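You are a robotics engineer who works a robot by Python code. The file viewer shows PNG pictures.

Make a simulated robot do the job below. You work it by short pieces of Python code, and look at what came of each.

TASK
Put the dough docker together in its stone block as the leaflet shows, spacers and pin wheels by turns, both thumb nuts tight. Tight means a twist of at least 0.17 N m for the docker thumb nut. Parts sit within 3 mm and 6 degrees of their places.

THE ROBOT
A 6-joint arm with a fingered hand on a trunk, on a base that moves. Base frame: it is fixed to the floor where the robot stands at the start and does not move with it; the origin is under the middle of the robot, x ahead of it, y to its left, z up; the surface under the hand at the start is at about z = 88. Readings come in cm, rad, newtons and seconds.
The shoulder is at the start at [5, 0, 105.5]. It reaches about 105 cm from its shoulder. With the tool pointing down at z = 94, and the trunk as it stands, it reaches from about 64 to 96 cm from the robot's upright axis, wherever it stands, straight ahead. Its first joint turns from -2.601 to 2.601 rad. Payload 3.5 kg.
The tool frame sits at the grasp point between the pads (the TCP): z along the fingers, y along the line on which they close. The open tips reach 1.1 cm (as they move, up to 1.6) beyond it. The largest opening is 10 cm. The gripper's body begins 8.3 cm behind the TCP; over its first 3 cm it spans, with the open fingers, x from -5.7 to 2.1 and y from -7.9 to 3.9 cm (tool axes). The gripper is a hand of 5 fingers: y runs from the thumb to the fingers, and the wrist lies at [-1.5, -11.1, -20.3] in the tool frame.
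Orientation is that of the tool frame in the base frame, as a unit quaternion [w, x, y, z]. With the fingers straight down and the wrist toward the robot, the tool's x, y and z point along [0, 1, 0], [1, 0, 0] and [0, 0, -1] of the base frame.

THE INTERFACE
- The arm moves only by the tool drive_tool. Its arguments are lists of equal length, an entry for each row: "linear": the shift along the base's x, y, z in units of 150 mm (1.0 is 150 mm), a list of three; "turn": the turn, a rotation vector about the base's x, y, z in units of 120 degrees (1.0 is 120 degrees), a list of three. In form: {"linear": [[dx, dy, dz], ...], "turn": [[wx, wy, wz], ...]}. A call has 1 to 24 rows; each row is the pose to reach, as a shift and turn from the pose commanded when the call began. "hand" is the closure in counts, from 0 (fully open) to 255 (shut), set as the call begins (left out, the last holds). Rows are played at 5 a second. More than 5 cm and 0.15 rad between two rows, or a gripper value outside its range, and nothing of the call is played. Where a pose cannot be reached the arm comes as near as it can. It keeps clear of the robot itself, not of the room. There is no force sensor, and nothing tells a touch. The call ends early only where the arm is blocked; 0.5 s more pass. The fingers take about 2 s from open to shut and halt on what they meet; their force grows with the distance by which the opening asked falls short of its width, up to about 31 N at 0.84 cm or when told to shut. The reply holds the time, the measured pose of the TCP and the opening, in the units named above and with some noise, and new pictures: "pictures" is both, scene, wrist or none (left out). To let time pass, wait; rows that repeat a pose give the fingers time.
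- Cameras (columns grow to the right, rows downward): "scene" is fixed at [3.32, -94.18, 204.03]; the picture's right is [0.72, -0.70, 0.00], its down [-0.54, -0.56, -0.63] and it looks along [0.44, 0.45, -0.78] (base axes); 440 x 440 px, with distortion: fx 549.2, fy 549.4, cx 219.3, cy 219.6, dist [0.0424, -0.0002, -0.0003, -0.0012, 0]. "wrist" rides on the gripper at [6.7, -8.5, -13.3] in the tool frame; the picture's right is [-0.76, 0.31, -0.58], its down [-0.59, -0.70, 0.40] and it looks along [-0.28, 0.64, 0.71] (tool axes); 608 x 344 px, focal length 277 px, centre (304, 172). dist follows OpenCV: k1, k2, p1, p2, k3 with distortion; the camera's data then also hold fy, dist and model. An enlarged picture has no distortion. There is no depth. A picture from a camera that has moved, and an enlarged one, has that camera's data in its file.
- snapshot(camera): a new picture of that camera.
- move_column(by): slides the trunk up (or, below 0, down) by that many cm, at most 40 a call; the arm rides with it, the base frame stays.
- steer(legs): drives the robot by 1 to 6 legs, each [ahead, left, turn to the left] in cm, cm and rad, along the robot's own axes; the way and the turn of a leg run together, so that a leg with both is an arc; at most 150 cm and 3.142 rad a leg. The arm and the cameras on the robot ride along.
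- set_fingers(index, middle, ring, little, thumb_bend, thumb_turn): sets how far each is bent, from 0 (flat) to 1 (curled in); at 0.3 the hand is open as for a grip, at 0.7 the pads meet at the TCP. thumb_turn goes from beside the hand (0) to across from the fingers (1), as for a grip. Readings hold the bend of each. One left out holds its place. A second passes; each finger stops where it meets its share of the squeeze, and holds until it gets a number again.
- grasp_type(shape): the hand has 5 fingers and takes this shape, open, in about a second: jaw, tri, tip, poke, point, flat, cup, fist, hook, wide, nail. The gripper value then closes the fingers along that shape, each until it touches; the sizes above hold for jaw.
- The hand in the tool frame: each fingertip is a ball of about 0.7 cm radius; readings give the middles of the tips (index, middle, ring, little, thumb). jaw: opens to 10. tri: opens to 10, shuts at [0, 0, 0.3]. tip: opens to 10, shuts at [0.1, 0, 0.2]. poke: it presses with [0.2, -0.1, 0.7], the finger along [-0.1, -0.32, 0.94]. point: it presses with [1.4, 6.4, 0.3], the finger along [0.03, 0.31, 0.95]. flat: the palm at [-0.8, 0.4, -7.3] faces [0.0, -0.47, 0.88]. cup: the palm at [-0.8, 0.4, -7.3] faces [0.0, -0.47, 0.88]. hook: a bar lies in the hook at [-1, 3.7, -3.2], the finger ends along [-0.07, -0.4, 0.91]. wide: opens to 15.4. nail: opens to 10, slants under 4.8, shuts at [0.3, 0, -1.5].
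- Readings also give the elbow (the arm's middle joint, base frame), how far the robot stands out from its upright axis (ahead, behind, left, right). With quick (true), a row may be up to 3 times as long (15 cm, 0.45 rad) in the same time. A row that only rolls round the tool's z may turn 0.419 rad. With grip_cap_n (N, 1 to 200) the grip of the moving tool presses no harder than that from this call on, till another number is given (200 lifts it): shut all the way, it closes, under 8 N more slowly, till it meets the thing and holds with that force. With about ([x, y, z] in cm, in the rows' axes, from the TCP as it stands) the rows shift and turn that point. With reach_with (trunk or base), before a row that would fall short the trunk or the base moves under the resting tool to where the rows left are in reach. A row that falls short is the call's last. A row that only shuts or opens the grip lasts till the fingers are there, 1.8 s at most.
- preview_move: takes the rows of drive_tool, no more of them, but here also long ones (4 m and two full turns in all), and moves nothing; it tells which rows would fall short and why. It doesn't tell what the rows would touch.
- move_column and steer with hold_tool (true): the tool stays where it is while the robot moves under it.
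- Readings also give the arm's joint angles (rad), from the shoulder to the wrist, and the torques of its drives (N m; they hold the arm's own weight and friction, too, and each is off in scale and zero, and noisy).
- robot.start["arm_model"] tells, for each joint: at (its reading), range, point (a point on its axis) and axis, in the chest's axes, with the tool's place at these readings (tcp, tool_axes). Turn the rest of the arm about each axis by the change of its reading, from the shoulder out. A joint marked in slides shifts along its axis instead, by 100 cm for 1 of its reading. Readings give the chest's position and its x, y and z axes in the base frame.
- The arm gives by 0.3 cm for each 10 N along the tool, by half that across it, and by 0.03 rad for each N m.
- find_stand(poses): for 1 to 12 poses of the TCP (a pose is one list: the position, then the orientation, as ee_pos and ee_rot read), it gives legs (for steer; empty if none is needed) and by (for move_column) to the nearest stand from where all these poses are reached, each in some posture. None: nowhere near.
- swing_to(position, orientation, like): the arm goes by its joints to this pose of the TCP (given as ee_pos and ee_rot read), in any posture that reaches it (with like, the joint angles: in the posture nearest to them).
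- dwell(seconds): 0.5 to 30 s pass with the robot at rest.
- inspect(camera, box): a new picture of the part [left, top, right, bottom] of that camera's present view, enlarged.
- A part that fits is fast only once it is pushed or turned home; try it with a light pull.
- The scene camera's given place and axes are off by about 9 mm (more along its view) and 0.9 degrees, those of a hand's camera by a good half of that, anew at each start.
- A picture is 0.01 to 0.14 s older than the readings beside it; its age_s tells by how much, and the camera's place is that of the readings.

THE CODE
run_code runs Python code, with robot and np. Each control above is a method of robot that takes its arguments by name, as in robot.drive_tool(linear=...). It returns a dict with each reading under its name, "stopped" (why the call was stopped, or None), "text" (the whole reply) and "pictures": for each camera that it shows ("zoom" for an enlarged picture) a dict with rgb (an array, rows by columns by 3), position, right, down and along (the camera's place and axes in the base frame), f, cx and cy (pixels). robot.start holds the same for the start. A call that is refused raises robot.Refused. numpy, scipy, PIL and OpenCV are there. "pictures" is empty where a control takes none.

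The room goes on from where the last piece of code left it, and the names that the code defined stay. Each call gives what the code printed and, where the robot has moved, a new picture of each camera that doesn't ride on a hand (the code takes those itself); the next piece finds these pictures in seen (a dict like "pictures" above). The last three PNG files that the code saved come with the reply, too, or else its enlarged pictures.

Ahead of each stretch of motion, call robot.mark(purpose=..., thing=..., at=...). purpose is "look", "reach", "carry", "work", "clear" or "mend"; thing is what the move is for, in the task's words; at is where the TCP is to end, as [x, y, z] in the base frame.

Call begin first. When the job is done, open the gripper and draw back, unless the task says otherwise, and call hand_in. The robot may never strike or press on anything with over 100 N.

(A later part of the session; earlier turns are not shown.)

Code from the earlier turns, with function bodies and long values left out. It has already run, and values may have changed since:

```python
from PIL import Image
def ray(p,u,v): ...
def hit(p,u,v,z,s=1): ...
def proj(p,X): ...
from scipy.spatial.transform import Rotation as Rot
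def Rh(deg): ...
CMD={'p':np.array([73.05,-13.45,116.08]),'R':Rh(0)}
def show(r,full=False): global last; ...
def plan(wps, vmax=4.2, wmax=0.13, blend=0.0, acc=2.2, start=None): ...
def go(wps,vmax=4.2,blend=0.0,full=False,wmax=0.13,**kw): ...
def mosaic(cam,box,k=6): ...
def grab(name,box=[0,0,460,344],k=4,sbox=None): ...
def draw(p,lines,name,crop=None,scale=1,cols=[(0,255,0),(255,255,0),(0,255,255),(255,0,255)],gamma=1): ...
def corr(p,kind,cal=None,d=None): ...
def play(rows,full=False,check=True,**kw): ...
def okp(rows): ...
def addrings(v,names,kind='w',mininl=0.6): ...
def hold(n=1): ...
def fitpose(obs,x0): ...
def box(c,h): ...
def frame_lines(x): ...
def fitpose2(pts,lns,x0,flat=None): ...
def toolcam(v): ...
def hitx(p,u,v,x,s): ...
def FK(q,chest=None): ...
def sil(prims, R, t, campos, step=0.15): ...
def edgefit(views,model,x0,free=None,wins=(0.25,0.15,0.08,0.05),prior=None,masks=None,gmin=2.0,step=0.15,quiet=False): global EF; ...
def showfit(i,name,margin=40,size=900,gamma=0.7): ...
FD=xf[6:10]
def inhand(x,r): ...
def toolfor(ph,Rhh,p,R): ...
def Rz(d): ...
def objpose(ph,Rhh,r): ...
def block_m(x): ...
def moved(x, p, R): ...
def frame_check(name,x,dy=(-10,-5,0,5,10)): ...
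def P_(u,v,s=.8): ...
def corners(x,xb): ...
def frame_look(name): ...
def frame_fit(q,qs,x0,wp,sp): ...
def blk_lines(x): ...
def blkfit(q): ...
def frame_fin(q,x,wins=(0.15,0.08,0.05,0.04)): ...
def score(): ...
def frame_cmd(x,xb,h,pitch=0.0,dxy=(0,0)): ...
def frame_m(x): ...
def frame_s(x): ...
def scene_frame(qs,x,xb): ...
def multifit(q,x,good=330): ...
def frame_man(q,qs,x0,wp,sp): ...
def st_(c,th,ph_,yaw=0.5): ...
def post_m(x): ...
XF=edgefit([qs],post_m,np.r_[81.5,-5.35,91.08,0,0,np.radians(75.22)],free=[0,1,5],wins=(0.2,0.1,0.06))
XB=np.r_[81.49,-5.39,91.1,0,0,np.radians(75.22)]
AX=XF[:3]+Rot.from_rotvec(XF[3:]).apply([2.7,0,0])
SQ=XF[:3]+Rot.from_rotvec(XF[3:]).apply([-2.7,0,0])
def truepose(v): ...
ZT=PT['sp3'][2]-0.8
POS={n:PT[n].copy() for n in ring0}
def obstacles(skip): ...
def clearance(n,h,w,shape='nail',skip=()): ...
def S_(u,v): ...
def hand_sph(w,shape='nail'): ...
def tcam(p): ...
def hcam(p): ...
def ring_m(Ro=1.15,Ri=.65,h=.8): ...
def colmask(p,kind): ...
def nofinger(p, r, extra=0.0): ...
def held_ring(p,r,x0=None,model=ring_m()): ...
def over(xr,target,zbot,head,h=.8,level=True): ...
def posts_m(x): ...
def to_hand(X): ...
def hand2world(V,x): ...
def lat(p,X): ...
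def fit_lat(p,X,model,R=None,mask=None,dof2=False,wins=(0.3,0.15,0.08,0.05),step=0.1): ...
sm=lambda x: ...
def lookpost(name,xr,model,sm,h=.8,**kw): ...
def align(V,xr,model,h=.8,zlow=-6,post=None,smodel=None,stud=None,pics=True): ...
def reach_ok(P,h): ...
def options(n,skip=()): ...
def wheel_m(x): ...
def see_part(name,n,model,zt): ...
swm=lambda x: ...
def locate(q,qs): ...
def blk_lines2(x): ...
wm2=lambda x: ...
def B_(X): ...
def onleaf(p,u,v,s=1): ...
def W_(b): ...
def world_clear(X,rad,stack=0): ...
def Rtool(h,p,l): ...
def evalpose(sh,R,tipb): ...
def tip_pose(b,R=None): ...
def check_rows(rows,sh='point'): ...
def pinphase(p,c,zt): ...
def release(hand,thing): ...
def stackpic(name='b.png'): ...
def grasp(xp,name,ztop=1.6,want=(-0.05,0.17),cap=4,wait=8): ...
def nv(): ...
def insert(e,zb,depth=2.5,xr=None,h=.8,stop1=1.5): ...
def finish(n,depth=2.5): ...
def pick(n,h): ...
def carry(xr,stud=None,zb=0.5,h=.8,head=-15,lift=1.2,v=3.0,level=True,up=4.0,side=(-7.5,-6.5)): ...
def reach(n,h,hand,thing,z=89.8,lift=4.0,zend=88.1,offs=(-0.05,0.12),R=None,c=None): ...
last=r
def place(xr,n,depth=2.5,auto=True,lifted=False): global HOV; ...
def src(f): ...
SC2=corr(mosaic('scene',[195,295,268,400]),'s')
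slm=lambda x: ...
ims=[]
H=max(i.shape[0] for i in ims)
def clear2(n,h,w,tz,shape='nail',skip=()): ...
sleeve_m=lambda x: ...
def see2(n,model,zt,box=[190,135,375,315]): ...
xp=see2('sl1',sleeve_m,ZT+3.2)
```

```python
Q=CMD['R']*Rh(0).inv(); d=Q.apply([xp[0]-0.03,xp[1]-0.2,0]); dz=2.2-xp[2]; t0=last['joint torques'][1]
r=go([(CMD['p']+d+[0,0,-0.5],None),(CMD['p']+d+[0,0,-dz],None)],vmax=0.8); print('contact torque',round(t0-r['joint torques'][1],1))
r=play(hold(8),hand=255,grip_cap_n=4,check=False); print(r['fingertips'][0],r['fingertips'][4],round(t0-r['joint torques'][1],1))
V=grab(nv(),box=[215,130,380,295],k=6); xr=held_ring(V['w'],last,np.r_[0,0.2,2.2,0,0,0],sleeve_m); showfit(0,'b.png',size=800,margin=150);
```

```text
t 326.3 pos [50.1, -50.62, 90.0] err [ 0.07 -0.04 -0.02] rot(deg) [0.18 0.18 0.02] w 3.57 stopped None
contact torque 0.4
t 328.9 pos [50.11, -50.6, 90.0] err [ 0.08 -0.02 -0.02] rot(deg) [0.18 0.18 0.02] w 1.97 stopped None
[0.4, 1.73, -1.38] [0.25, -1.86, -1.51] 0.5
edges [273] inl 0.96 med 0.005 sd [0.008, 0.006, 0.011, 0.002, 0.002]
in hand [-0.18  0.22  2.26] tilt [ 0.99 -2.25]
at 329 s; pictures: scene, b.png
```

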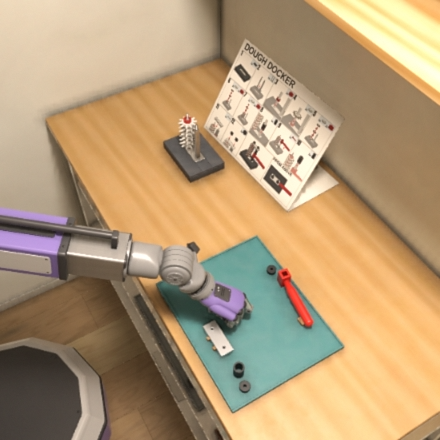

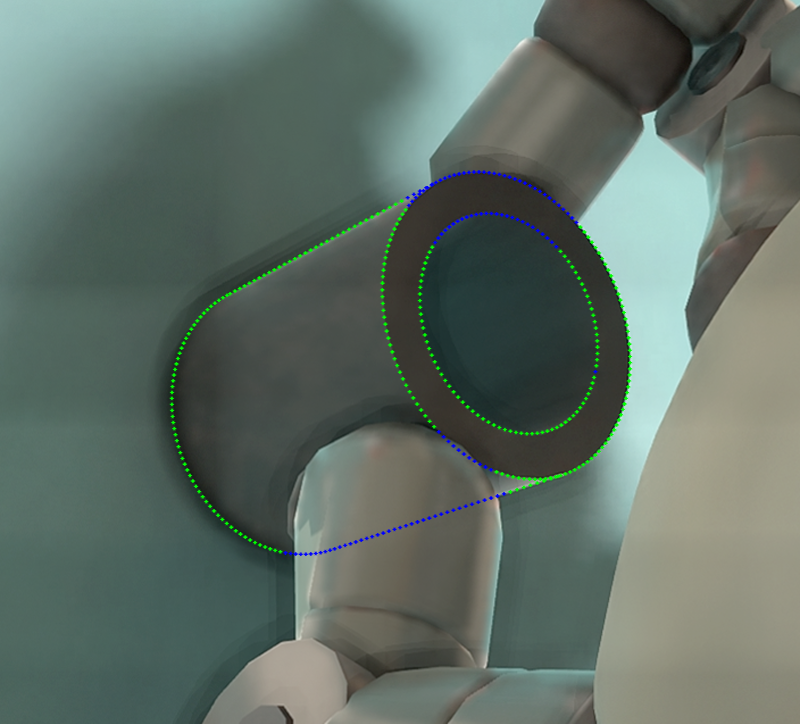

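```python
STUD2=SQ+[0,0,FD[3]]; RB=np.r_[0,0,XF[5]]
def bar_m(zlow=-6,ztop=-2.2,stud=True):
    return lambda x:[('box',[0,0,(zlow+ztop)/2],[.59,.59,(ztop-zlow)/2],0.07,(2,))]+([('cyl',[0,0,-1.6],[0,0,-.6],.295)] if stud else [])
def align2(V,xr,h,pw,ps,smodel,stud=STUD2):
    q=corr(V['w'],'w'); qs=corr(V['s'],'s'); xw=hand2world(V,xr); Rw=Rot.from_rotvec(xw[3:]); cb=xw[:3]+Rw.apply([0,0,-h])
    nw,_=lat(q,stud); best=None
    for dn in(0,-.2,.2,-.4,.4):
        aw,nw_,s1=fit_lat(q,stud+dn*nw,pw,R=RB,wins=(0.15,0.08,0.05))
        if best is None or s1>best[1]: best=(aw,s1,showfit(0,None,size=500,margin=150))
    aw,s1,i1=best
    as_,ns,s2=fit_lat(qs,stud,ps,R=RB,wins=(0.2,0.1,0.05)); i3=showfit(0,None,size=500,margin=30); best=None
    for dn in(0,-.15,.15,-.3,.3):
      for dz in(0,-.2,.2):
        o=np.r_[as_[:2],cb[2]+dz]+dn*ns+Rw.apply([0,0,h])
        xs,_,s3=fit_lat(qs,o,smodel,R=xw[3:],dof2=True,wins=(0.12,0.07,0.05))
        if best is None or s3>best[1]: best=(xs,s3,showfit(0,None,size=500,margin=30))
    xs,s3,i2=best; cs=xs[:3]+Rw.apply([0,0,-h])
    ew,es=(cb-aw[:3])@nw,(cs-as_[:3])@ns
    e=np.linalg.solve([nw[:2],ns[:2]],[ew,es])
    o,d=ray(qs,*proj(qs,cs)); P=as_[:2]+e; zs=(o+d*((P-o[:2])@d[:2])/(d[:2]@d[:2]))[2]-stud[2]
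    print('lat w %.3f s %.3f'%(ew,es),'offset',e,'bottom z',round(cb[2]-stud[2],2),round(zs,2),'scores',s1,s2,s3,'tilt',np.degrees(np.cross([0,0,1],Rw.apply([0,0,1])))[:2],'post s',round((as_[:3]-stud)@ns,3))
    I=(i1,i2,i3); H=max(i.shape[0] for i in I); Image.fromarray(np.hstack([np.pad(i,((0,H-i.shape[0]),(0,0),(0,0))) for i in I])).save('c.png')
    return e,(cb[2]-stud[2]+2*zs)/3
ssl=lambda x:[('near',[0,0,-3.2],1.24),('cyl',[0,0,-3.2],[0,0,-1.5],1.24)]
def looksl(xr,zlow=-6,stud=True):
    V=grab(nv(),box=[190,130,380,305],k=6,sbox=[160,100,233,173]); xr=held_ring(V['w'],last,xr,sleeve_m); showfit(0,'b.png',size=600,margin=150)
    e,zb=align2(V,xr,3.2,bar_m(zlow,-2.6,False),bar_m(zlow,-2.4,stud),ssl); return xr,e,zb
robot.mark(purpose='carry',thing='sleeve',at=[float(SQ[0]),float(SQ[1]),100.4])
x=xr.copy(); r=carry(x,stud=STUD2,zb=0.5,h=3.2,lift=1.2); assert r['gripper_width']>1.5
HOV=looksl(x)
```

```text
rows 24 v 3.0
t 335.0 pos [80.96, -8.29, 104.92] err [ 0.06 -0.07 -0.06] rot(deg) [-0.04 -0.01  0.05] w 1.96 stopped None
[0.4, 1.73, -1.38] [0.25, -1.86, -1.51] 16.76
edges [275] inl 0.99 med 0.004 sd [0.008, 0.006, 0.011, 0.001, 0.001]
in hand [-0.16  0.2   2.24] tilt [ 1.25 -2.53]
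lat w 0.075 s -0.139 offset [ 0.14 -0.06] bottom z 0.45 0.25 scores 57 39 58 tilt [ 0.13 -0.32] post s 0.045
at 335 s; pictures: scene, b.png, c.png
```

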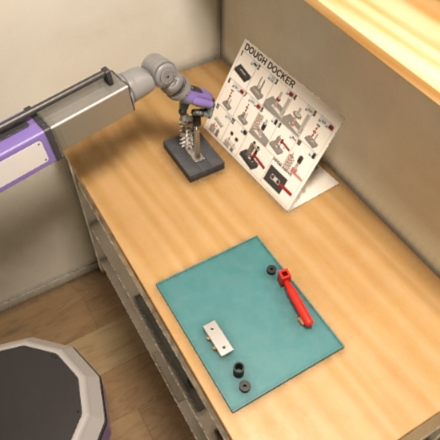

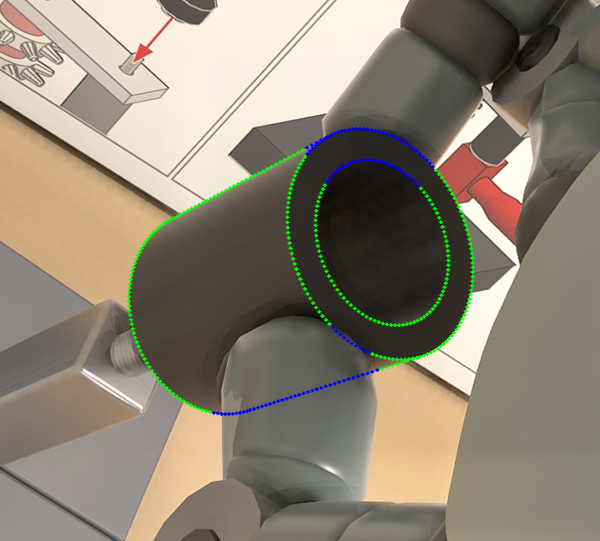

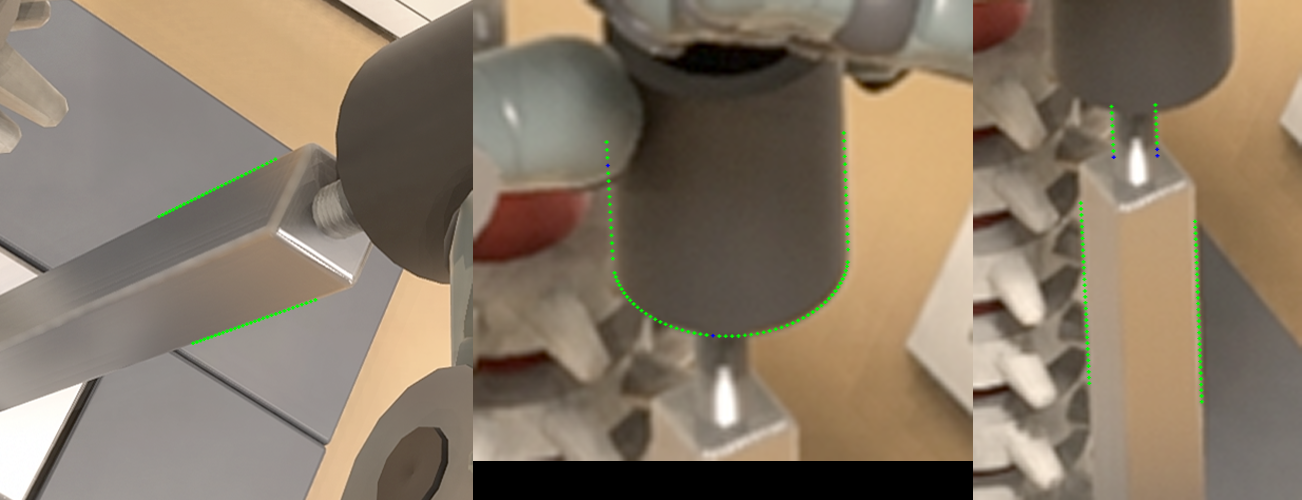

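```python
xr,e,zb=HOV; t0=last['joint torques'][1]; p=CMD['p']+np.r_[-e,0]
r=go([(p+[0,0,-0.4],None,0.5),(p+[0,0,-(zb+1.35)],None,0.7)]); print(t0-r['joint torques'][1])
HOV=looksl(xr,zlow=-7,stud=False)
```

```text
t 336.0 pos [80.95, -8.14, 103.29] err [ 0.18  0.02 -0.02] rot(deg) [-0.04 -0.01  0.05] w 1.96 stopped None
-0.13999999999999702
edges [265] inl 0.98 med 0.003 sd [0.008, 0.006, 0.011, 0.001, 0.001]
in hand [-0.15  0.2   2.24] tilt [ 1.29 -2.51]
lat w -0.001 s -0.023 offset [ 0.01 -0.02] bottom z -1.22 -1.35 scores 65 49 52 tilt [ 0.14 -0.34] post s 0.046
at 336 s; pictures: scene, b.png, c.png
```

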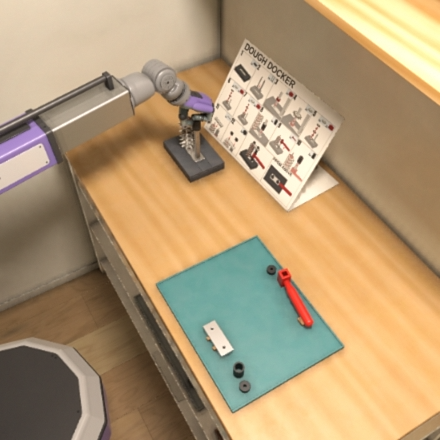

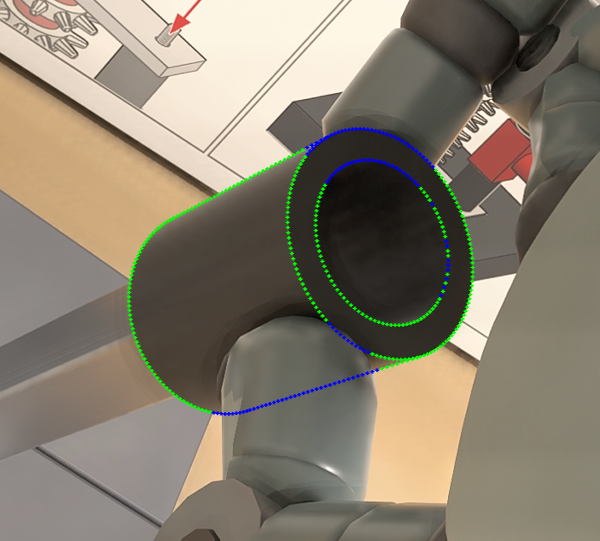

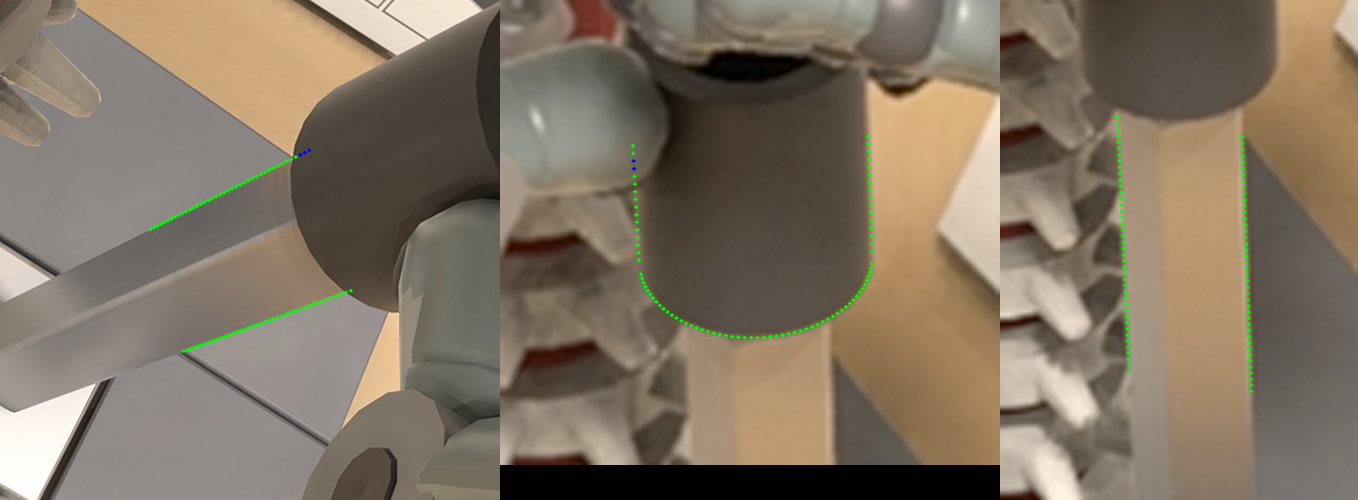

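```python
xr,e,zb=HOV; t0=last['joint torques'][1]; p=CMD['p']+np.r_[-e,0]
r=go([(p+[0,0,-0.2],None,0.3),(p+[0,0,-1.1],None,0.4)]); load=t0-r['joint torques'][1]; print(load,r['fingertips'][0],r['fingertips'][4])
assert load<1.5
r=go([(p+[0,0,-2.1],None,0.6)]); load=t0-r['joint torques'][1]; print(load)
V=grab(nv(),box=[190,130,380,305],k=6); xr=held_ring(V['w'],last,xr,sleeve_m); showfit(0,'a.png',size=600,margin=150)
assert load<1.5 and abs(xr[2]-2.24)<0.15
release(162,'sleeve'); POS.pop('sl1'); stackpic();
```

```text
t 336.9 pos [80.88, -8.21, 102.28] err [ 0.13 -0.07  0.07] rot(deg) [-0.04 -0.01  0.05] w 1.96 stopped None
-0.3100000000000023 [0.4, 1.73, -1.38] [0.25, -1.86, -1.51]
t 337.7 pos [80.76, -8.32, 101.17] err [ 0.01 -0.18 -0.04] rot(deg) [-0.04 -0.01  0.05] w 1.96 stopped None
-0.13000000000000256
edges [272] inl 0.99 med 0.003 sd [0.007, 0.006, 0.01, 0.001, 0.001]
in hand [-0.15  0.2   2.24] tilt [ 1.47 -2.5 ]
t 339.5 pos [80.76, -8.32, 101.19] err [ 0.01 -0.18 -0.02] rot(deg) [-0.04 -0.01  0.05] w 3.62 stopped None
[0.23, 2.56, -1.47] [0.16, -2.56, -1.47]
at 339 s; pictures: scene, a.png, b.png
```

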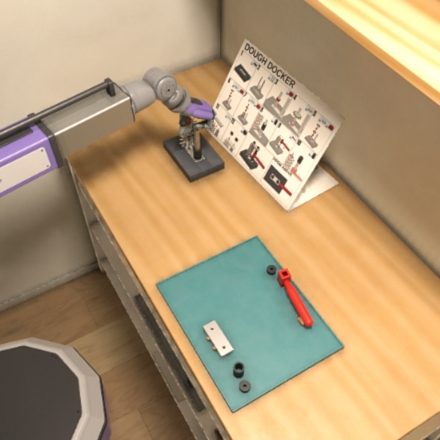

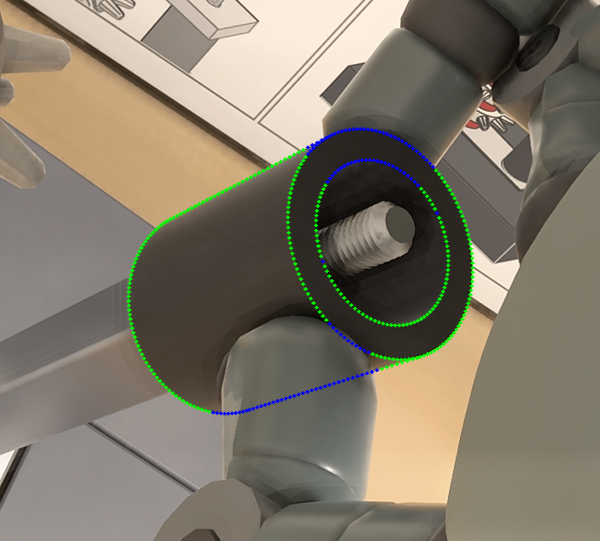

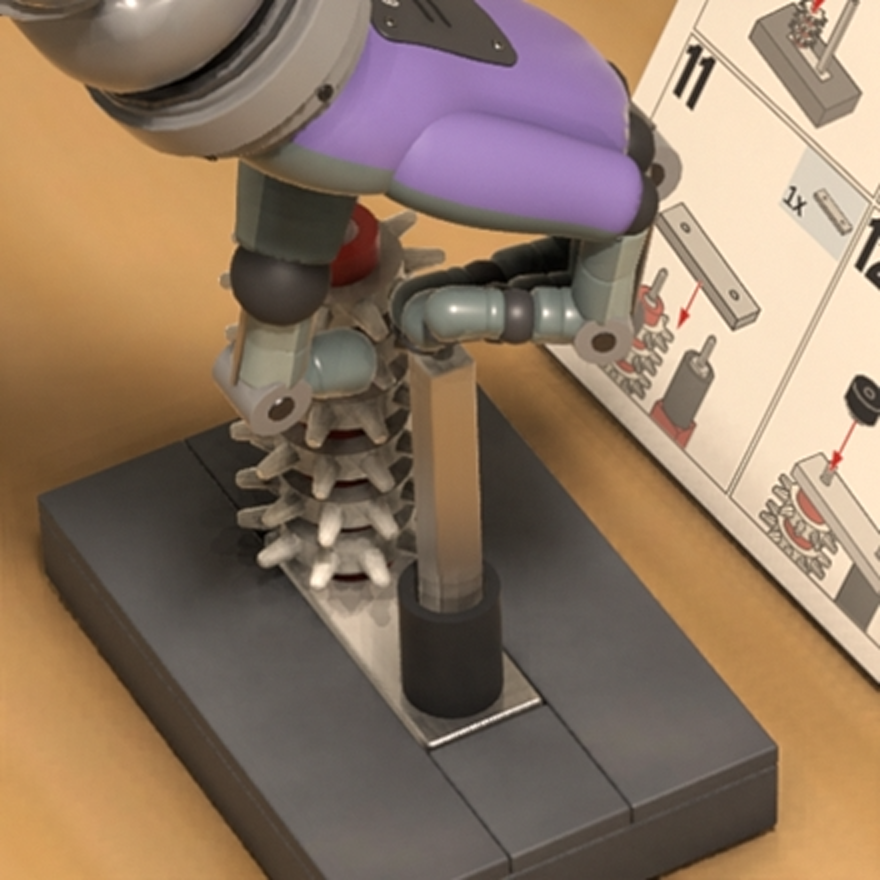

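```python
SC3=corr(mosaic('scene',[258,258,331,335]),'s'); draw(SC3,[],'a.png',scale=2.2); print(SC3['rgb'].shape)
L_=mosaic('scene',[215,100,335,210]); draw(L_,[],'b.png',scale=1.6);
```

```text
(463, 440, 3)
at 339 s; pictures: a.png, b.png
```

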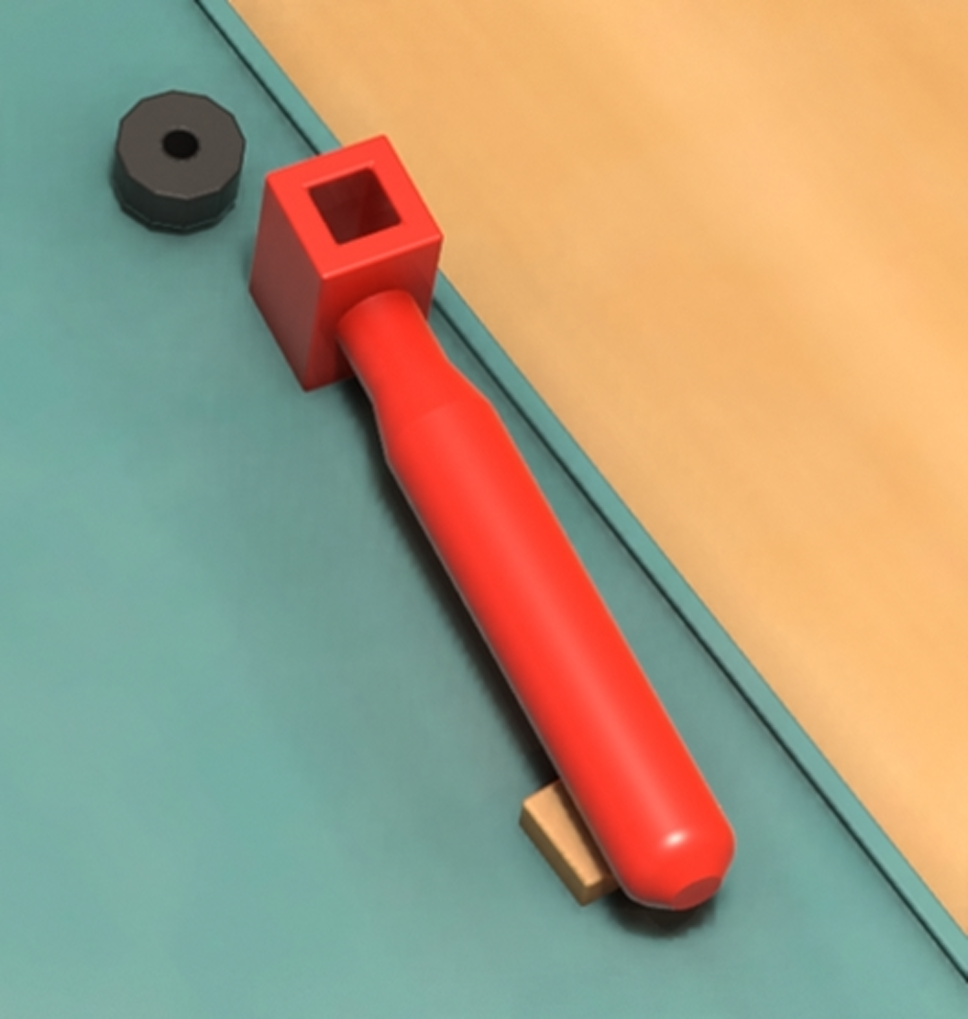

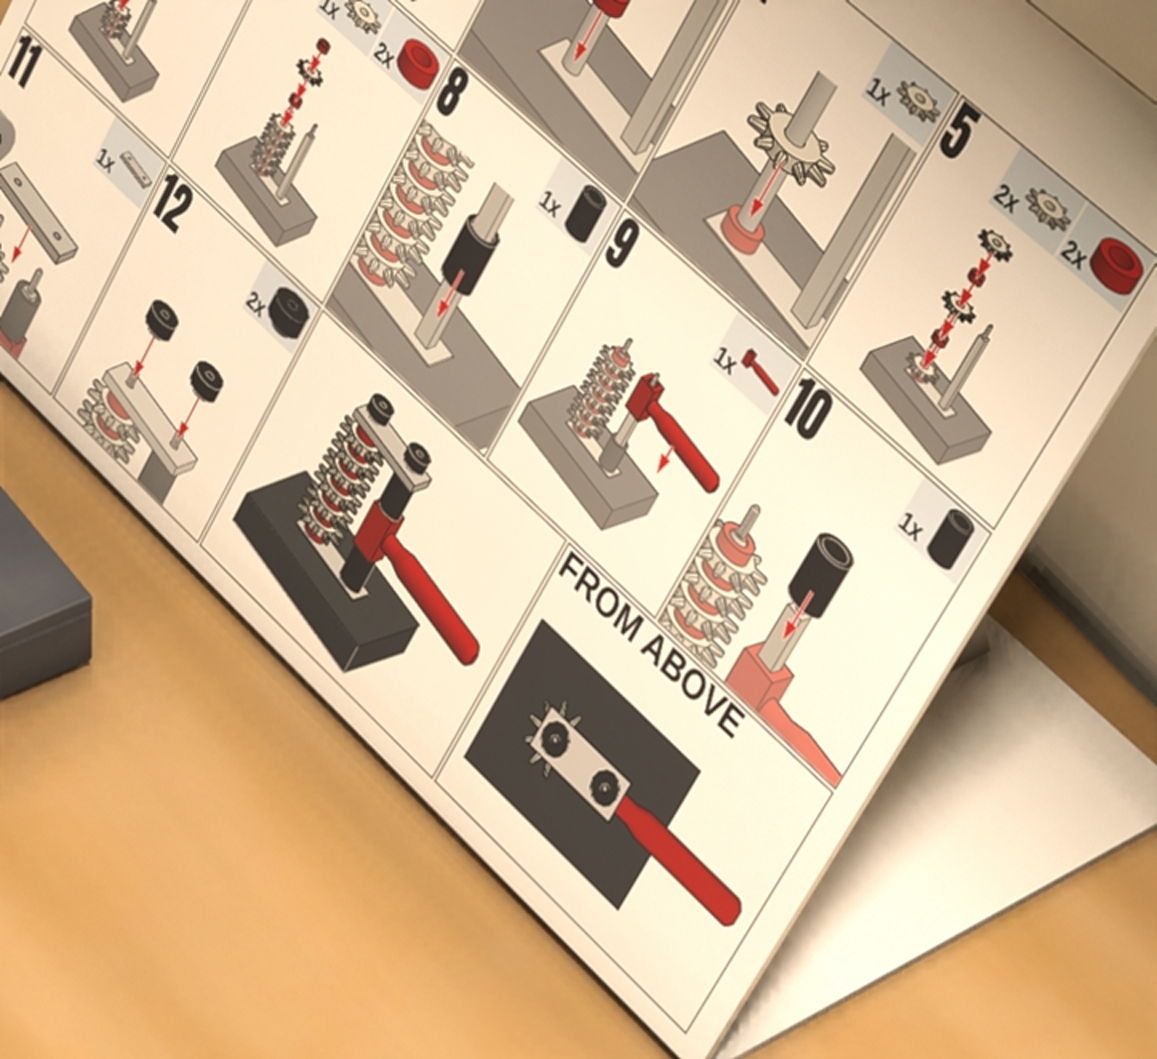

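```python
H_=4.0
for nm,pts,z in(('top',[(267,175),(386,136),(442,236),(323,277)],ZT+H_),('hole',[(306,188),(373,165),(403,222),(337,245)],ZT+H_),('bot',[(250,287),(307,390)],ZT),('end',[(699,890)],ZT+2),('taper',[(440,432)],ZT+2),('neck',[(413,385)],ZT+2),('rest',[(525,800),(590,882),(556,783)],ZT+.8)):
    X=np.array([hit(SC3,u,v,z,2.2) for u,v in pts]); print(nm,X,X.mean(0),np.linalg.norm(X-np.roll(X,1,0),axis=1))
def sq(a,z,b=None):
    b=a if b is None else b
    C=[[a,b,z],[-a,b,z],[-a,-b,z],[a,-b,z]]; return [('line',C[i],C[(i+1)%4]) for i in range(4)]
def handle_m(x,a=1.2,hh=.65,Hh=4.0,r=1.15,L=13.2):
    return sq(a-.02,-.02)+sq(hh,-.01)+[('box',[0,0,-Hh/2],[a,a,Hh/2],.06,(1,2)),('cyl',[-L,0,-Hh/2],[-4.8,0,-Hh/2],r)]
best=None
for a in(1.15,1.2,1.25):
  for r_ in(1.1,1.15,1.2):
    for Hh in(3.9,4.0):
        m=lambda x:handle_m(x,a=a,r=r_,Hh=Hh)
        x=edgefit([SC3],m,np.r_[66.6,-53.35,ZT+Hh,0,0,np.radians(66.7)],free=[0,1,5],wins=(0.25,0.15,0.08,0.05),step=0.1,gmin=0.8,quiet=True); s=score(); print(a,r_,Hh,s,x[:2],np.degrees(x[5]).round(2))
        if best is None or s>best[0]: best=(s,x,showfit(0,'a.png',size=1000,margin=30))
```

```text
top [[ 66.08 -51.79  92.93]
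 [ 68.28 -52.78  92.93]
 [ 67.33 -54.93  92.93]
 [ 65.12 -53.97  92.93]] [ 66.7  -53.37  92.93] [2.38 2.42 2.36 2.41]
hole [[ 66.37 -52.48  92.93]
 [ 67.62 -53.03  92.93]
 [ 67.06 -54.23  92.93]
 [ 65.82 -53.7   92.93]] [ 66.72 -53.36  92.93] [1.33 1.37 1.33 1.34]
bot [[ 66.19 -51.71  88.93]
 [ 65.23 -53.96  88.93]] [ 65.71 -52.83  88.93] [2.45 2.45]
end [[ 61.25 -66.18  90.93]] [ 61.25 -66.18  90.93] [0.]
taper [[ 65.19 -56.96  90.93]] [ 65.19 -56.96  90.93] [0.]
neck [[ 65.61 -55.96  90.93]] [ 65.61 -55.96  90.93] [0.]
rest [[ 61.07 -62.57  89.73]
 [ 60.63 -64.43  89.73]
 [ 61.72 -62.74  89.73]] [ 61.14 -63.25  89.73] [0.67 1.91 2.01]
1.15 1.1 3.9 204 [ 66.78 -53.21] 66.66
1.15 1.1 4.0 190 [ 66.73 -53.25] 66.72
1.15 1.15 3.9 152 [ 66.74 -53.2 ] 66.54
1.15 1.15 4.0 149 [ 66.69 -53.24] 66.62
1.15 1.2 3.9 116 [ 66.72 -53.19] 66.38
1.15 1.2 4.0 156 [ 66.61 -53.29] 66.61
1.2 1.1 3.9 240 [ 66.77 -53.27] 66.59
1.2 1.1 4.0 211 [ 66.71 -53.31] 66.69
1.2 1.15 3.9 137 [ 66.76 -53.27] 66.28
1.2 1.15 4.0 157 [ 66.7  -53.31] 66.38
1.2 1.2 3.9 109 [ 66.7  -53.31] 66.23
1.2 1.2 4.0 121 [ 66.65 -53.33] 66.28
1.25 1.1 3.9 265 [ 66.76 -53.32] 66.52
1.25 1.1 4.0 277 [ 66.71 -53.35] 66.61
1.25 1.15 3.9 156 [ 66.76 -53.31] 66.19
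1.25 1.15 4.0 179 [ 66.7  -53.35] 66.29
1.25 1.2 3.9 136 [ 66.76 -53.31] 65.96
1.25 1.2 4.0 147 [ 66.7  -53.35] 66.04
at 339 s; pictures: a.png
```

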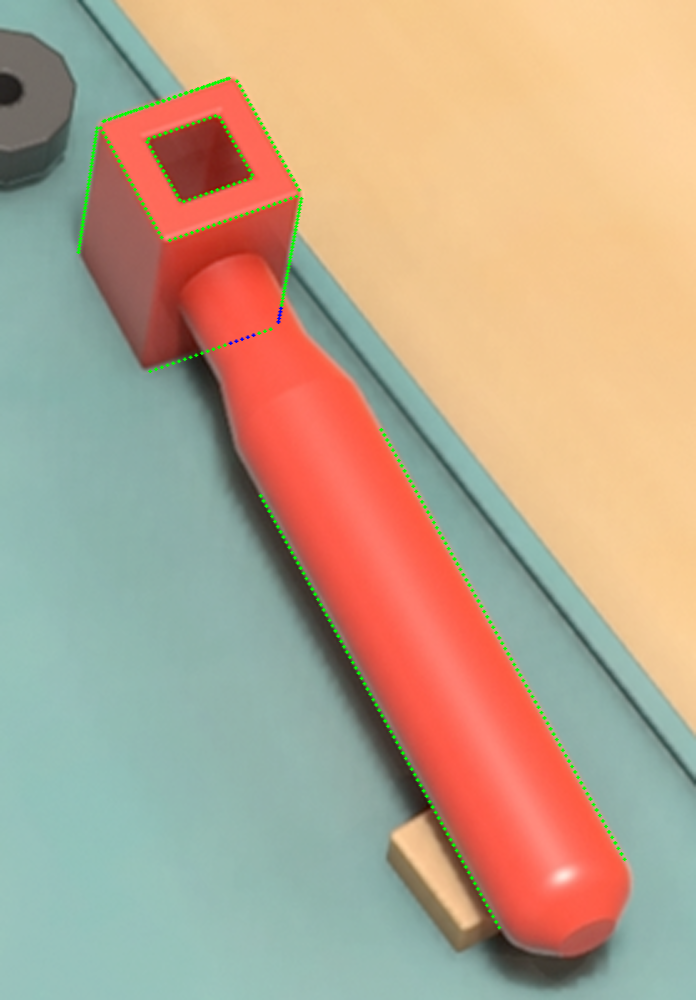

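```python
XH=best[1].copy(); hm=lambda x:handle_m(x,a=1.25,r=1.1,Hh=4.0); print(XH)
G=XH[:3]+Rot.from_rotvec(XH[3:]).apply([-5.6,0,-2]); hh=np.degrees(XH[5])-90; print(G,hh)
robot.mark(purpose='reach',thing='handle',at=[float(G[0]),float(G[1]),91.2])
p0=CMD['p'].copy(); P=G+[0,0,5.0]; d=(P-p0)*[1,1,0]; d/=np.linalg.norm(d)
rows=plan([(p0+[0,0,3.4],None,2.2),(p0+d*9+[0,0,3.8],Rh(-16)),(P-d*3+[0,0,2],Rh(hh)),(P,Rh(hh),2.0)],vmax=4.0,blend=1.0); print(len(rows))
r=play(rows)
r=robot.grasp_type(shape='tri'); show(r); print(r['fingertips'])
V=grab(nv(),box=[130,80,400,330],k=4); h=hcam(V['w']); x0,Q=to_hand(XH[:3]); 
xh=edgefit([h],hm,np.r_[x0,0,0,np.pi/2],free=[0,1,2,5],wins=(0.3,0.15,0.08,0.05),step=0.1,gmin=0.8); print(x0,xh,np.degrees(xh[5])); showfit(0,'a.png',size=1000,margin=100);
```

```text
[ 66.71 -53.35  92.93   0.     0.     1.16]
[ 64.48 -58.49  90.93] -23.388730729588318
17
t 344.0 pos [64.52, -58.49, 95.97] err [0.04 0.   0.04] rot(deg) [-0.13  0.19  0.29] w 3.62 stopped None
t 344.9 pos [64.52, -58.49, 95.96] err [0.04 0.   0.03] rot(deg) [-0.13  0.19  0.29] w 9.76 stopped None
[[0.8, 5.49, 0.04], [-0.84, 5.41, 0.43], [-2.4, -1.68, -4.12], [-3.31, -1.54, -4.9], [0.18, -5.62, 0.23]]
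edges [379] inl 0.9 med 0.007 sd [0.008, 0.002, 0.016, 0.0]
[-0.   5.6 -3. ] [ 0.06  5.65 -2.88  0.    0.    1.56] 89.39753091330313
at 345 s; pictures: scene, a.png
```

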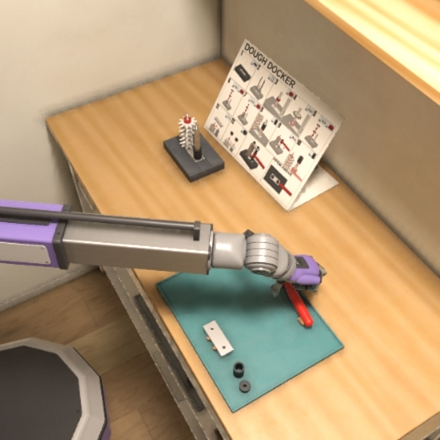

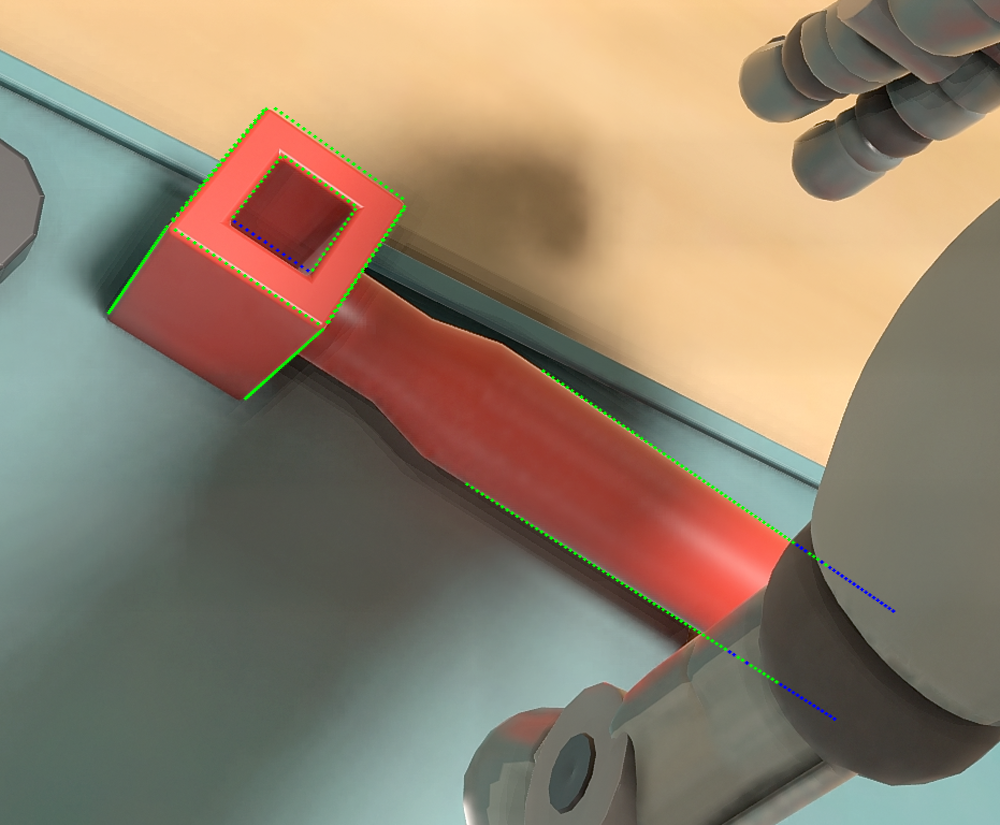

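```python
Q=CMD['R']*Rh(0).inv(); d=Q.apply([xh[0]-0.0,xh[1]-5.65,0]); t0=last['joint torques'][1]; R_=Rz(np.degrees(xh[5])-90)*CMD['R']
r=go([(CMD['p']+d+[0,0,-1.5],R_),(CMD['p']+d+[0,0,-(1.7-xh[2])],None,1.0)],vmax=1.2,hand=168); print(r['fingertips'],t0-r['joint torques'][1])
def hmask(h,r):
    f=nofinger(h,r,0.1)
    return lambda uv,P: f(uv,P)&(P[:,0]>-7.0)
def hfit(x0,free=[0,1,2,3,4,5],wins=(0.25,0.15,0.08,0.05),name='a.png',V=None):
    h=hcam(V['w']); x=edgefit([h],hm2,x0,free=free,wins=wins,step=0.1,gmin=0.8,masks=[hmask(h,V['r'])])
    E=(Rot.from_rotvec(x[3:6])*Rz(-90)).as_rotvec(degrees=True); print('hub top in hand',x[:3],'rot',E); showfit(0,name,size=900,margin=120); return x
def hm2(x):
    a=1.25
    return sq(a-.03,-.02)[:2]+sq(a-.03,-.02)[3:]+sq(.66,-.01)+[('box',[0,0,-2],[a,a,2],.06,(0,2)),('cyl',[-2.8,0,-2],[-1.5,0,-2],.8),('cyl',[-7,0,-2],[-4.1,0,-2],1.1)]
V=grab(nv(),box=[150,90,380,300],k=5); xh=hfit(np.r_[0,5.65,1.7,0,0,np.pi/2],V=V)
```

```text
t 346.5 pos [64.55, -58.39, 91.36] err [0.01 0.12 0.02] rot(deg) [0.07 0.32 0.07] w 3.75 stopped None
[[0.85, 2.61, 0.4], [-0.87, 2.49, 0.44], [-2.4, -1.68, -4.12], [-3.31, -1.54, -4.9], [0.0, -2.7, 0.35]] 0.0799999999999983
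edges [308] inl 0.9 med 0.005 sd [0.01, 0.002, 0.016, 0.002, 0.002, 0.001]
hub top in hand [-0.09  5.54  1.62] rot [0.36 0.45 0.57]
at 346 s; pictures: scene, a.png
```

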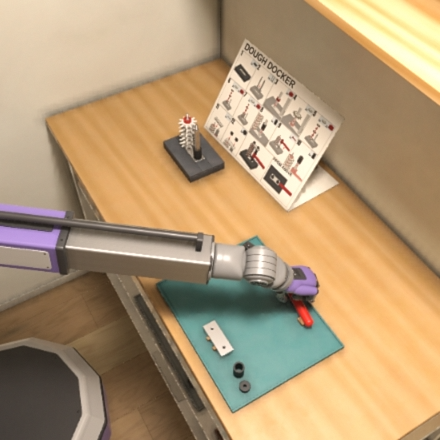

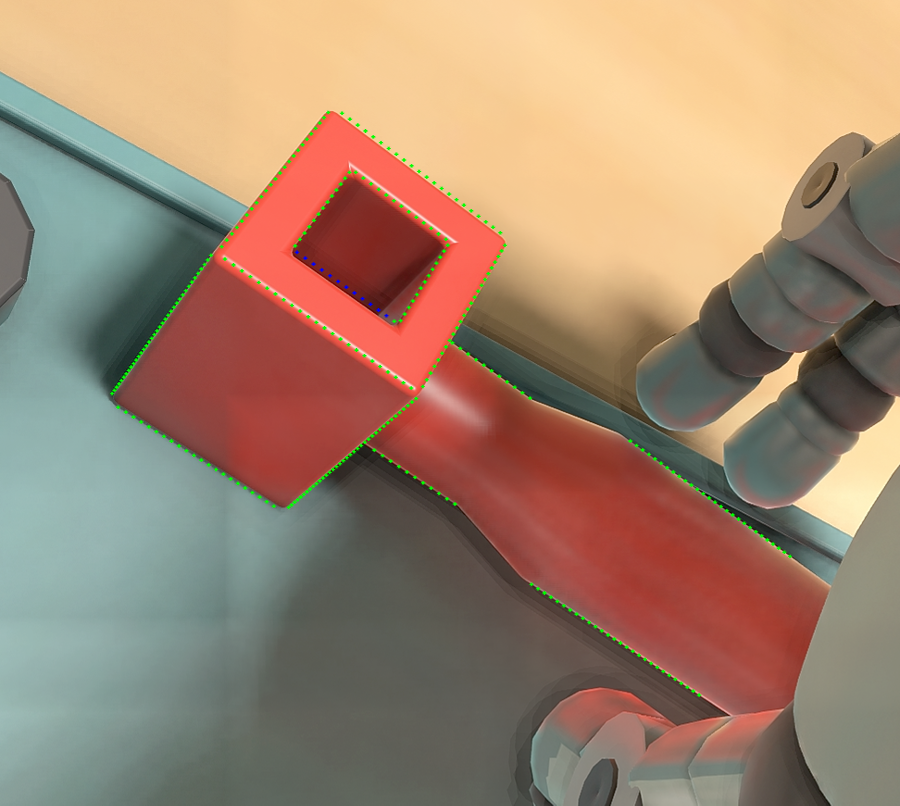

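```python
r=play([(CMD['p']+[0,0,-0.08],CMD['R'])]*7,hand=255,grip_cap_n=10,check=False); print(r['fingertips'],t0-r['joint torques'][1])
V=grab(nv(),box=[150,90,380,300],k=5); xh=hfit(xh+[0,0,.08,0,0,0],V=V)
```

```text
t 348.9 pos [64.54, -58.42, 91.38] err [0.   0.09 0.12] rot(deg) [-0.03  0.25  0.07] w 1.67 stopped None
[[0.94, 1.39, 0.35], [-0.83, 1.31, 0.44], [-2.36, -1.97, -5.28], [-3.22, -1.67, -6.15], [-0.03, -1.8, 0.35]] 0.6499999999999986
edges [279] inl 0.9 med 0.007 sd [0.011, 0.002, 0.018, 0.002, 0.002, 0.002]
hub top in hand [-0.13  5.54  1.7 ] rot [ 0.45  0.45 -1.27]
at 349 s; pictures: scene, a.png
```

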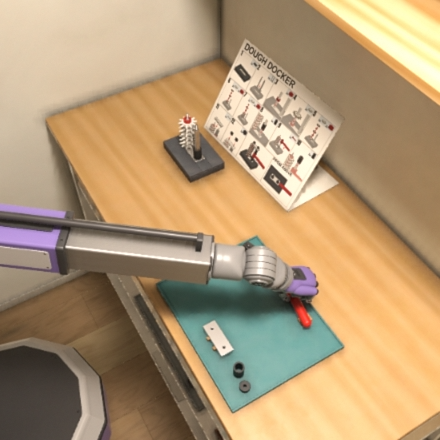

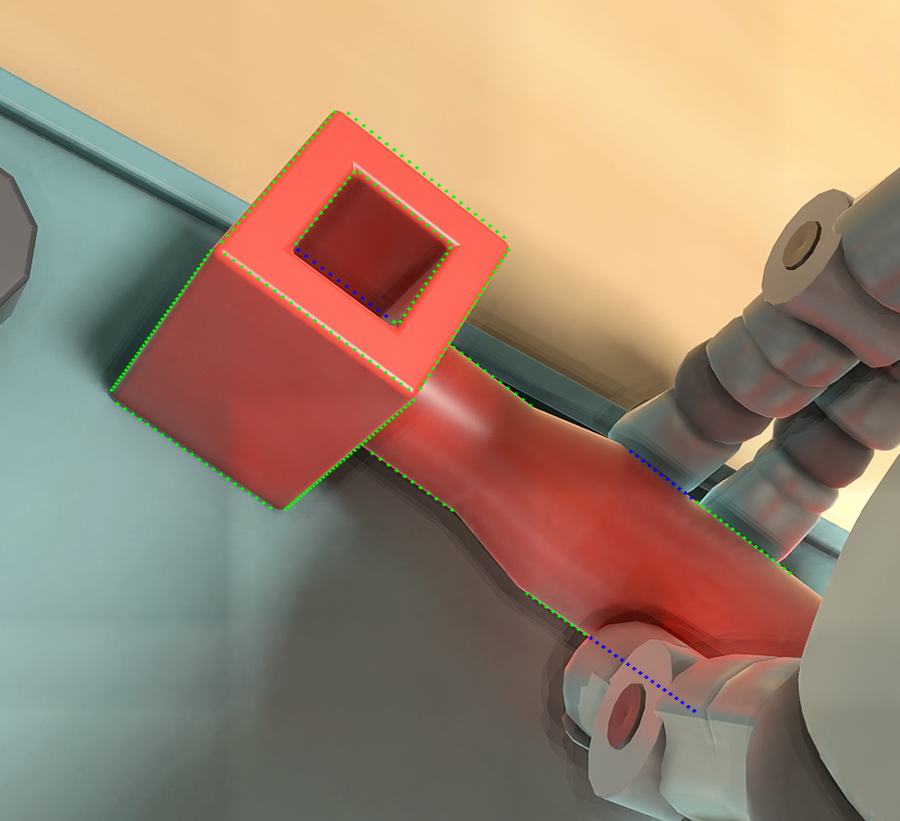

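```python
robot.mark(purpose='carry',thing='handle',at=[79.4,-13.3,96.7])
r=go([(CMD['p']+[0,0,3.0],None)],vmax=0.9); print(r['fingertips'],t0-r['joint torques'][1])
V=grab(nv(),box=[150,90,380,300],k=5); xh=hfit(xh,V=V,wins=(0.4,0.25,0.15,0.08,0.05))
```

```text
t 350.2 pos [64.62, -58.45, 94.15] err [ 0.08  0.06 -0.11] rot(deg) [-0.03  0.25  0.07] w 1.67 stopped None
[[0.94, 1.39, 0.35], [-0.83, 1.31, 0.44], [-2.34, -1.98, -5.38], [-3.14, -1.79, -6.35], [-0.03, -1.8, 0.35]] -0.7700000000000031
edges [285] inl 0.87 med 0.007 sd [0.011, 0.002, 0.017, 0.002, 0.002, 0.002]
hub top in hand [-0.14  5.52  1.69] rot [ 0.63  0.17 -1.31]
at 350 s; pictures: scene, a.png
```

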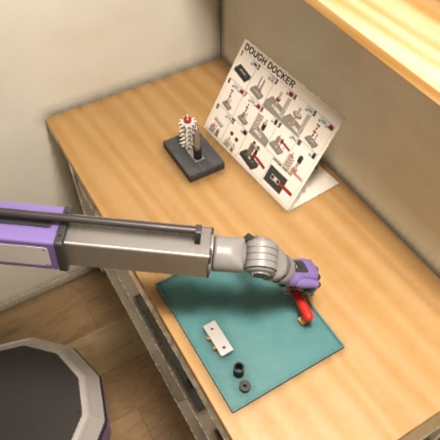

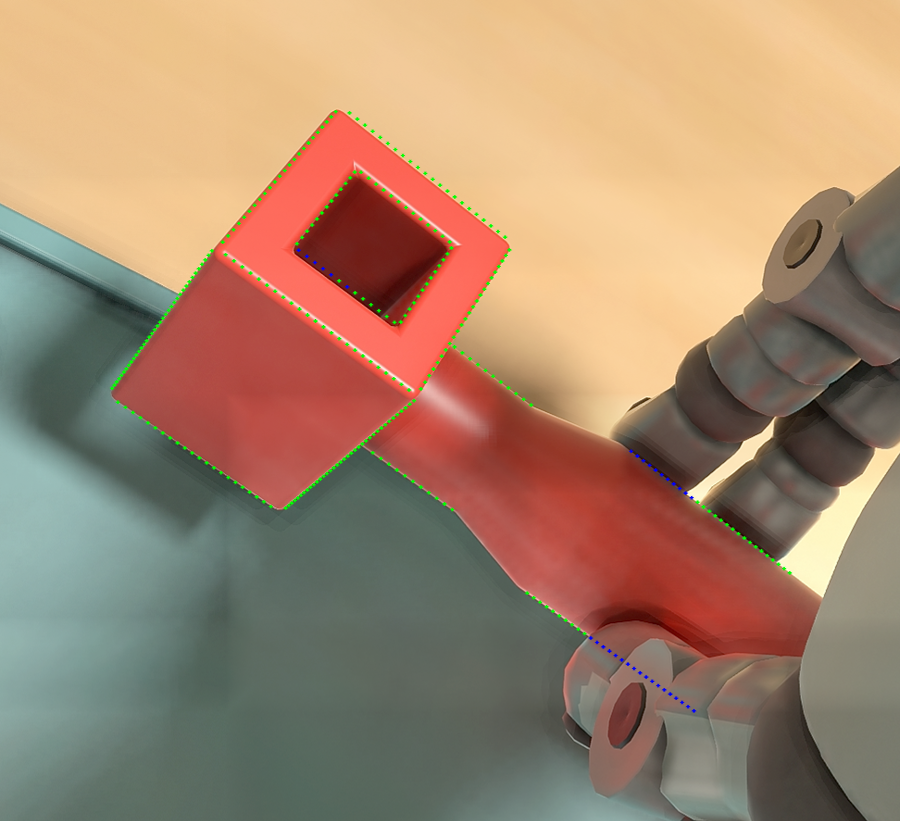

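```python
def pose_for(x,Rw,c,target):
    Q=Rw*Rot.from_rotvec(x[3:6]).inv(); return np.array(target)-Q.apply(x[:3]+Rot.from_rotvec(x[3:6]).apply(c)),Q*Rh(0)
p_,R_=pose_for(xh,Rot.from_rotvec(RB),[0,0,-4],STUD2+[-0.08,0.03,0.5]); print(p_)
p0=CMD['p'].copy(); A=p_+[-3.2,-8,1.0]
rows=plan([(p0+[0.7,2.2,2.5],None,2.0),(A,R_,3.0),(p_+[0,0,0.9],R_,2.2),(p_,R_,0.8)],blend=1.3,acc=0.9); print(len(rows))
r=play(rows); print(r['fingertips'][:2],r['fingertips'][4],r['joint torques'][1])
def shub(x): return [('box',[0,0,-2],[1.25,1.25,2],.06,(2,)),('line',[-1.23,1.23,-3.98],[1.23,1.23,-3.98]),('line',[-1.23,-1.23,-3.98],[-1.23,1.23,-3.98])]
def lookh(xh,zlow=-6,stud=True):
    V=grab(nv(),box=[130,90,380,300],k=5,sbox=[160,95,233,168]); xh=hfit(xh,V=V,name='a.png'); draw(corr(V['s'],'s'),[],'b.png',scale=2)
    e,zb=align2(V,xh,4.0,bar_m(zlow,-2.8,False),bar_m(zlow,-2.6,stud),shub); print('yaw',np.degrees(hand2world(V,xh)[5]),np.degrees(RB[2])); return xh,e,zb
HOV=lookh(xh)
```

```text
[ 79.6  -13.31 106.41]
21
t 355.7 pos [79.6, -13.35, 106.22] err [-0.   -0.04 -0.19] rot(deg) [-0.08  0.02 -0.18] w 1.51 stopped None
[[0.71, 1.42, 0.32], [-0.83, 1.31, 0.44]] [-0.03, -1.8, 0.35] 17.01
edges [288] inl 0.93 med 0.009 sd [0.011, 0.003, 0.015, 0.002, 0.002, 0.002]
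hub top in hand [-0.13  5.55  1.56] rot [ 0.06 -0.61 -1.2 ]
lat w -0.069 s 0.258 offset [-0.32  0.03] bottom z 0.29 0.74 scores 53 22 33 tilt [-0.71 -0.75] post s 0.05
yaw 75.09490772646593 75.06276128746416
at 356 s; pictures: scene, a.png, b.png, c.png
```

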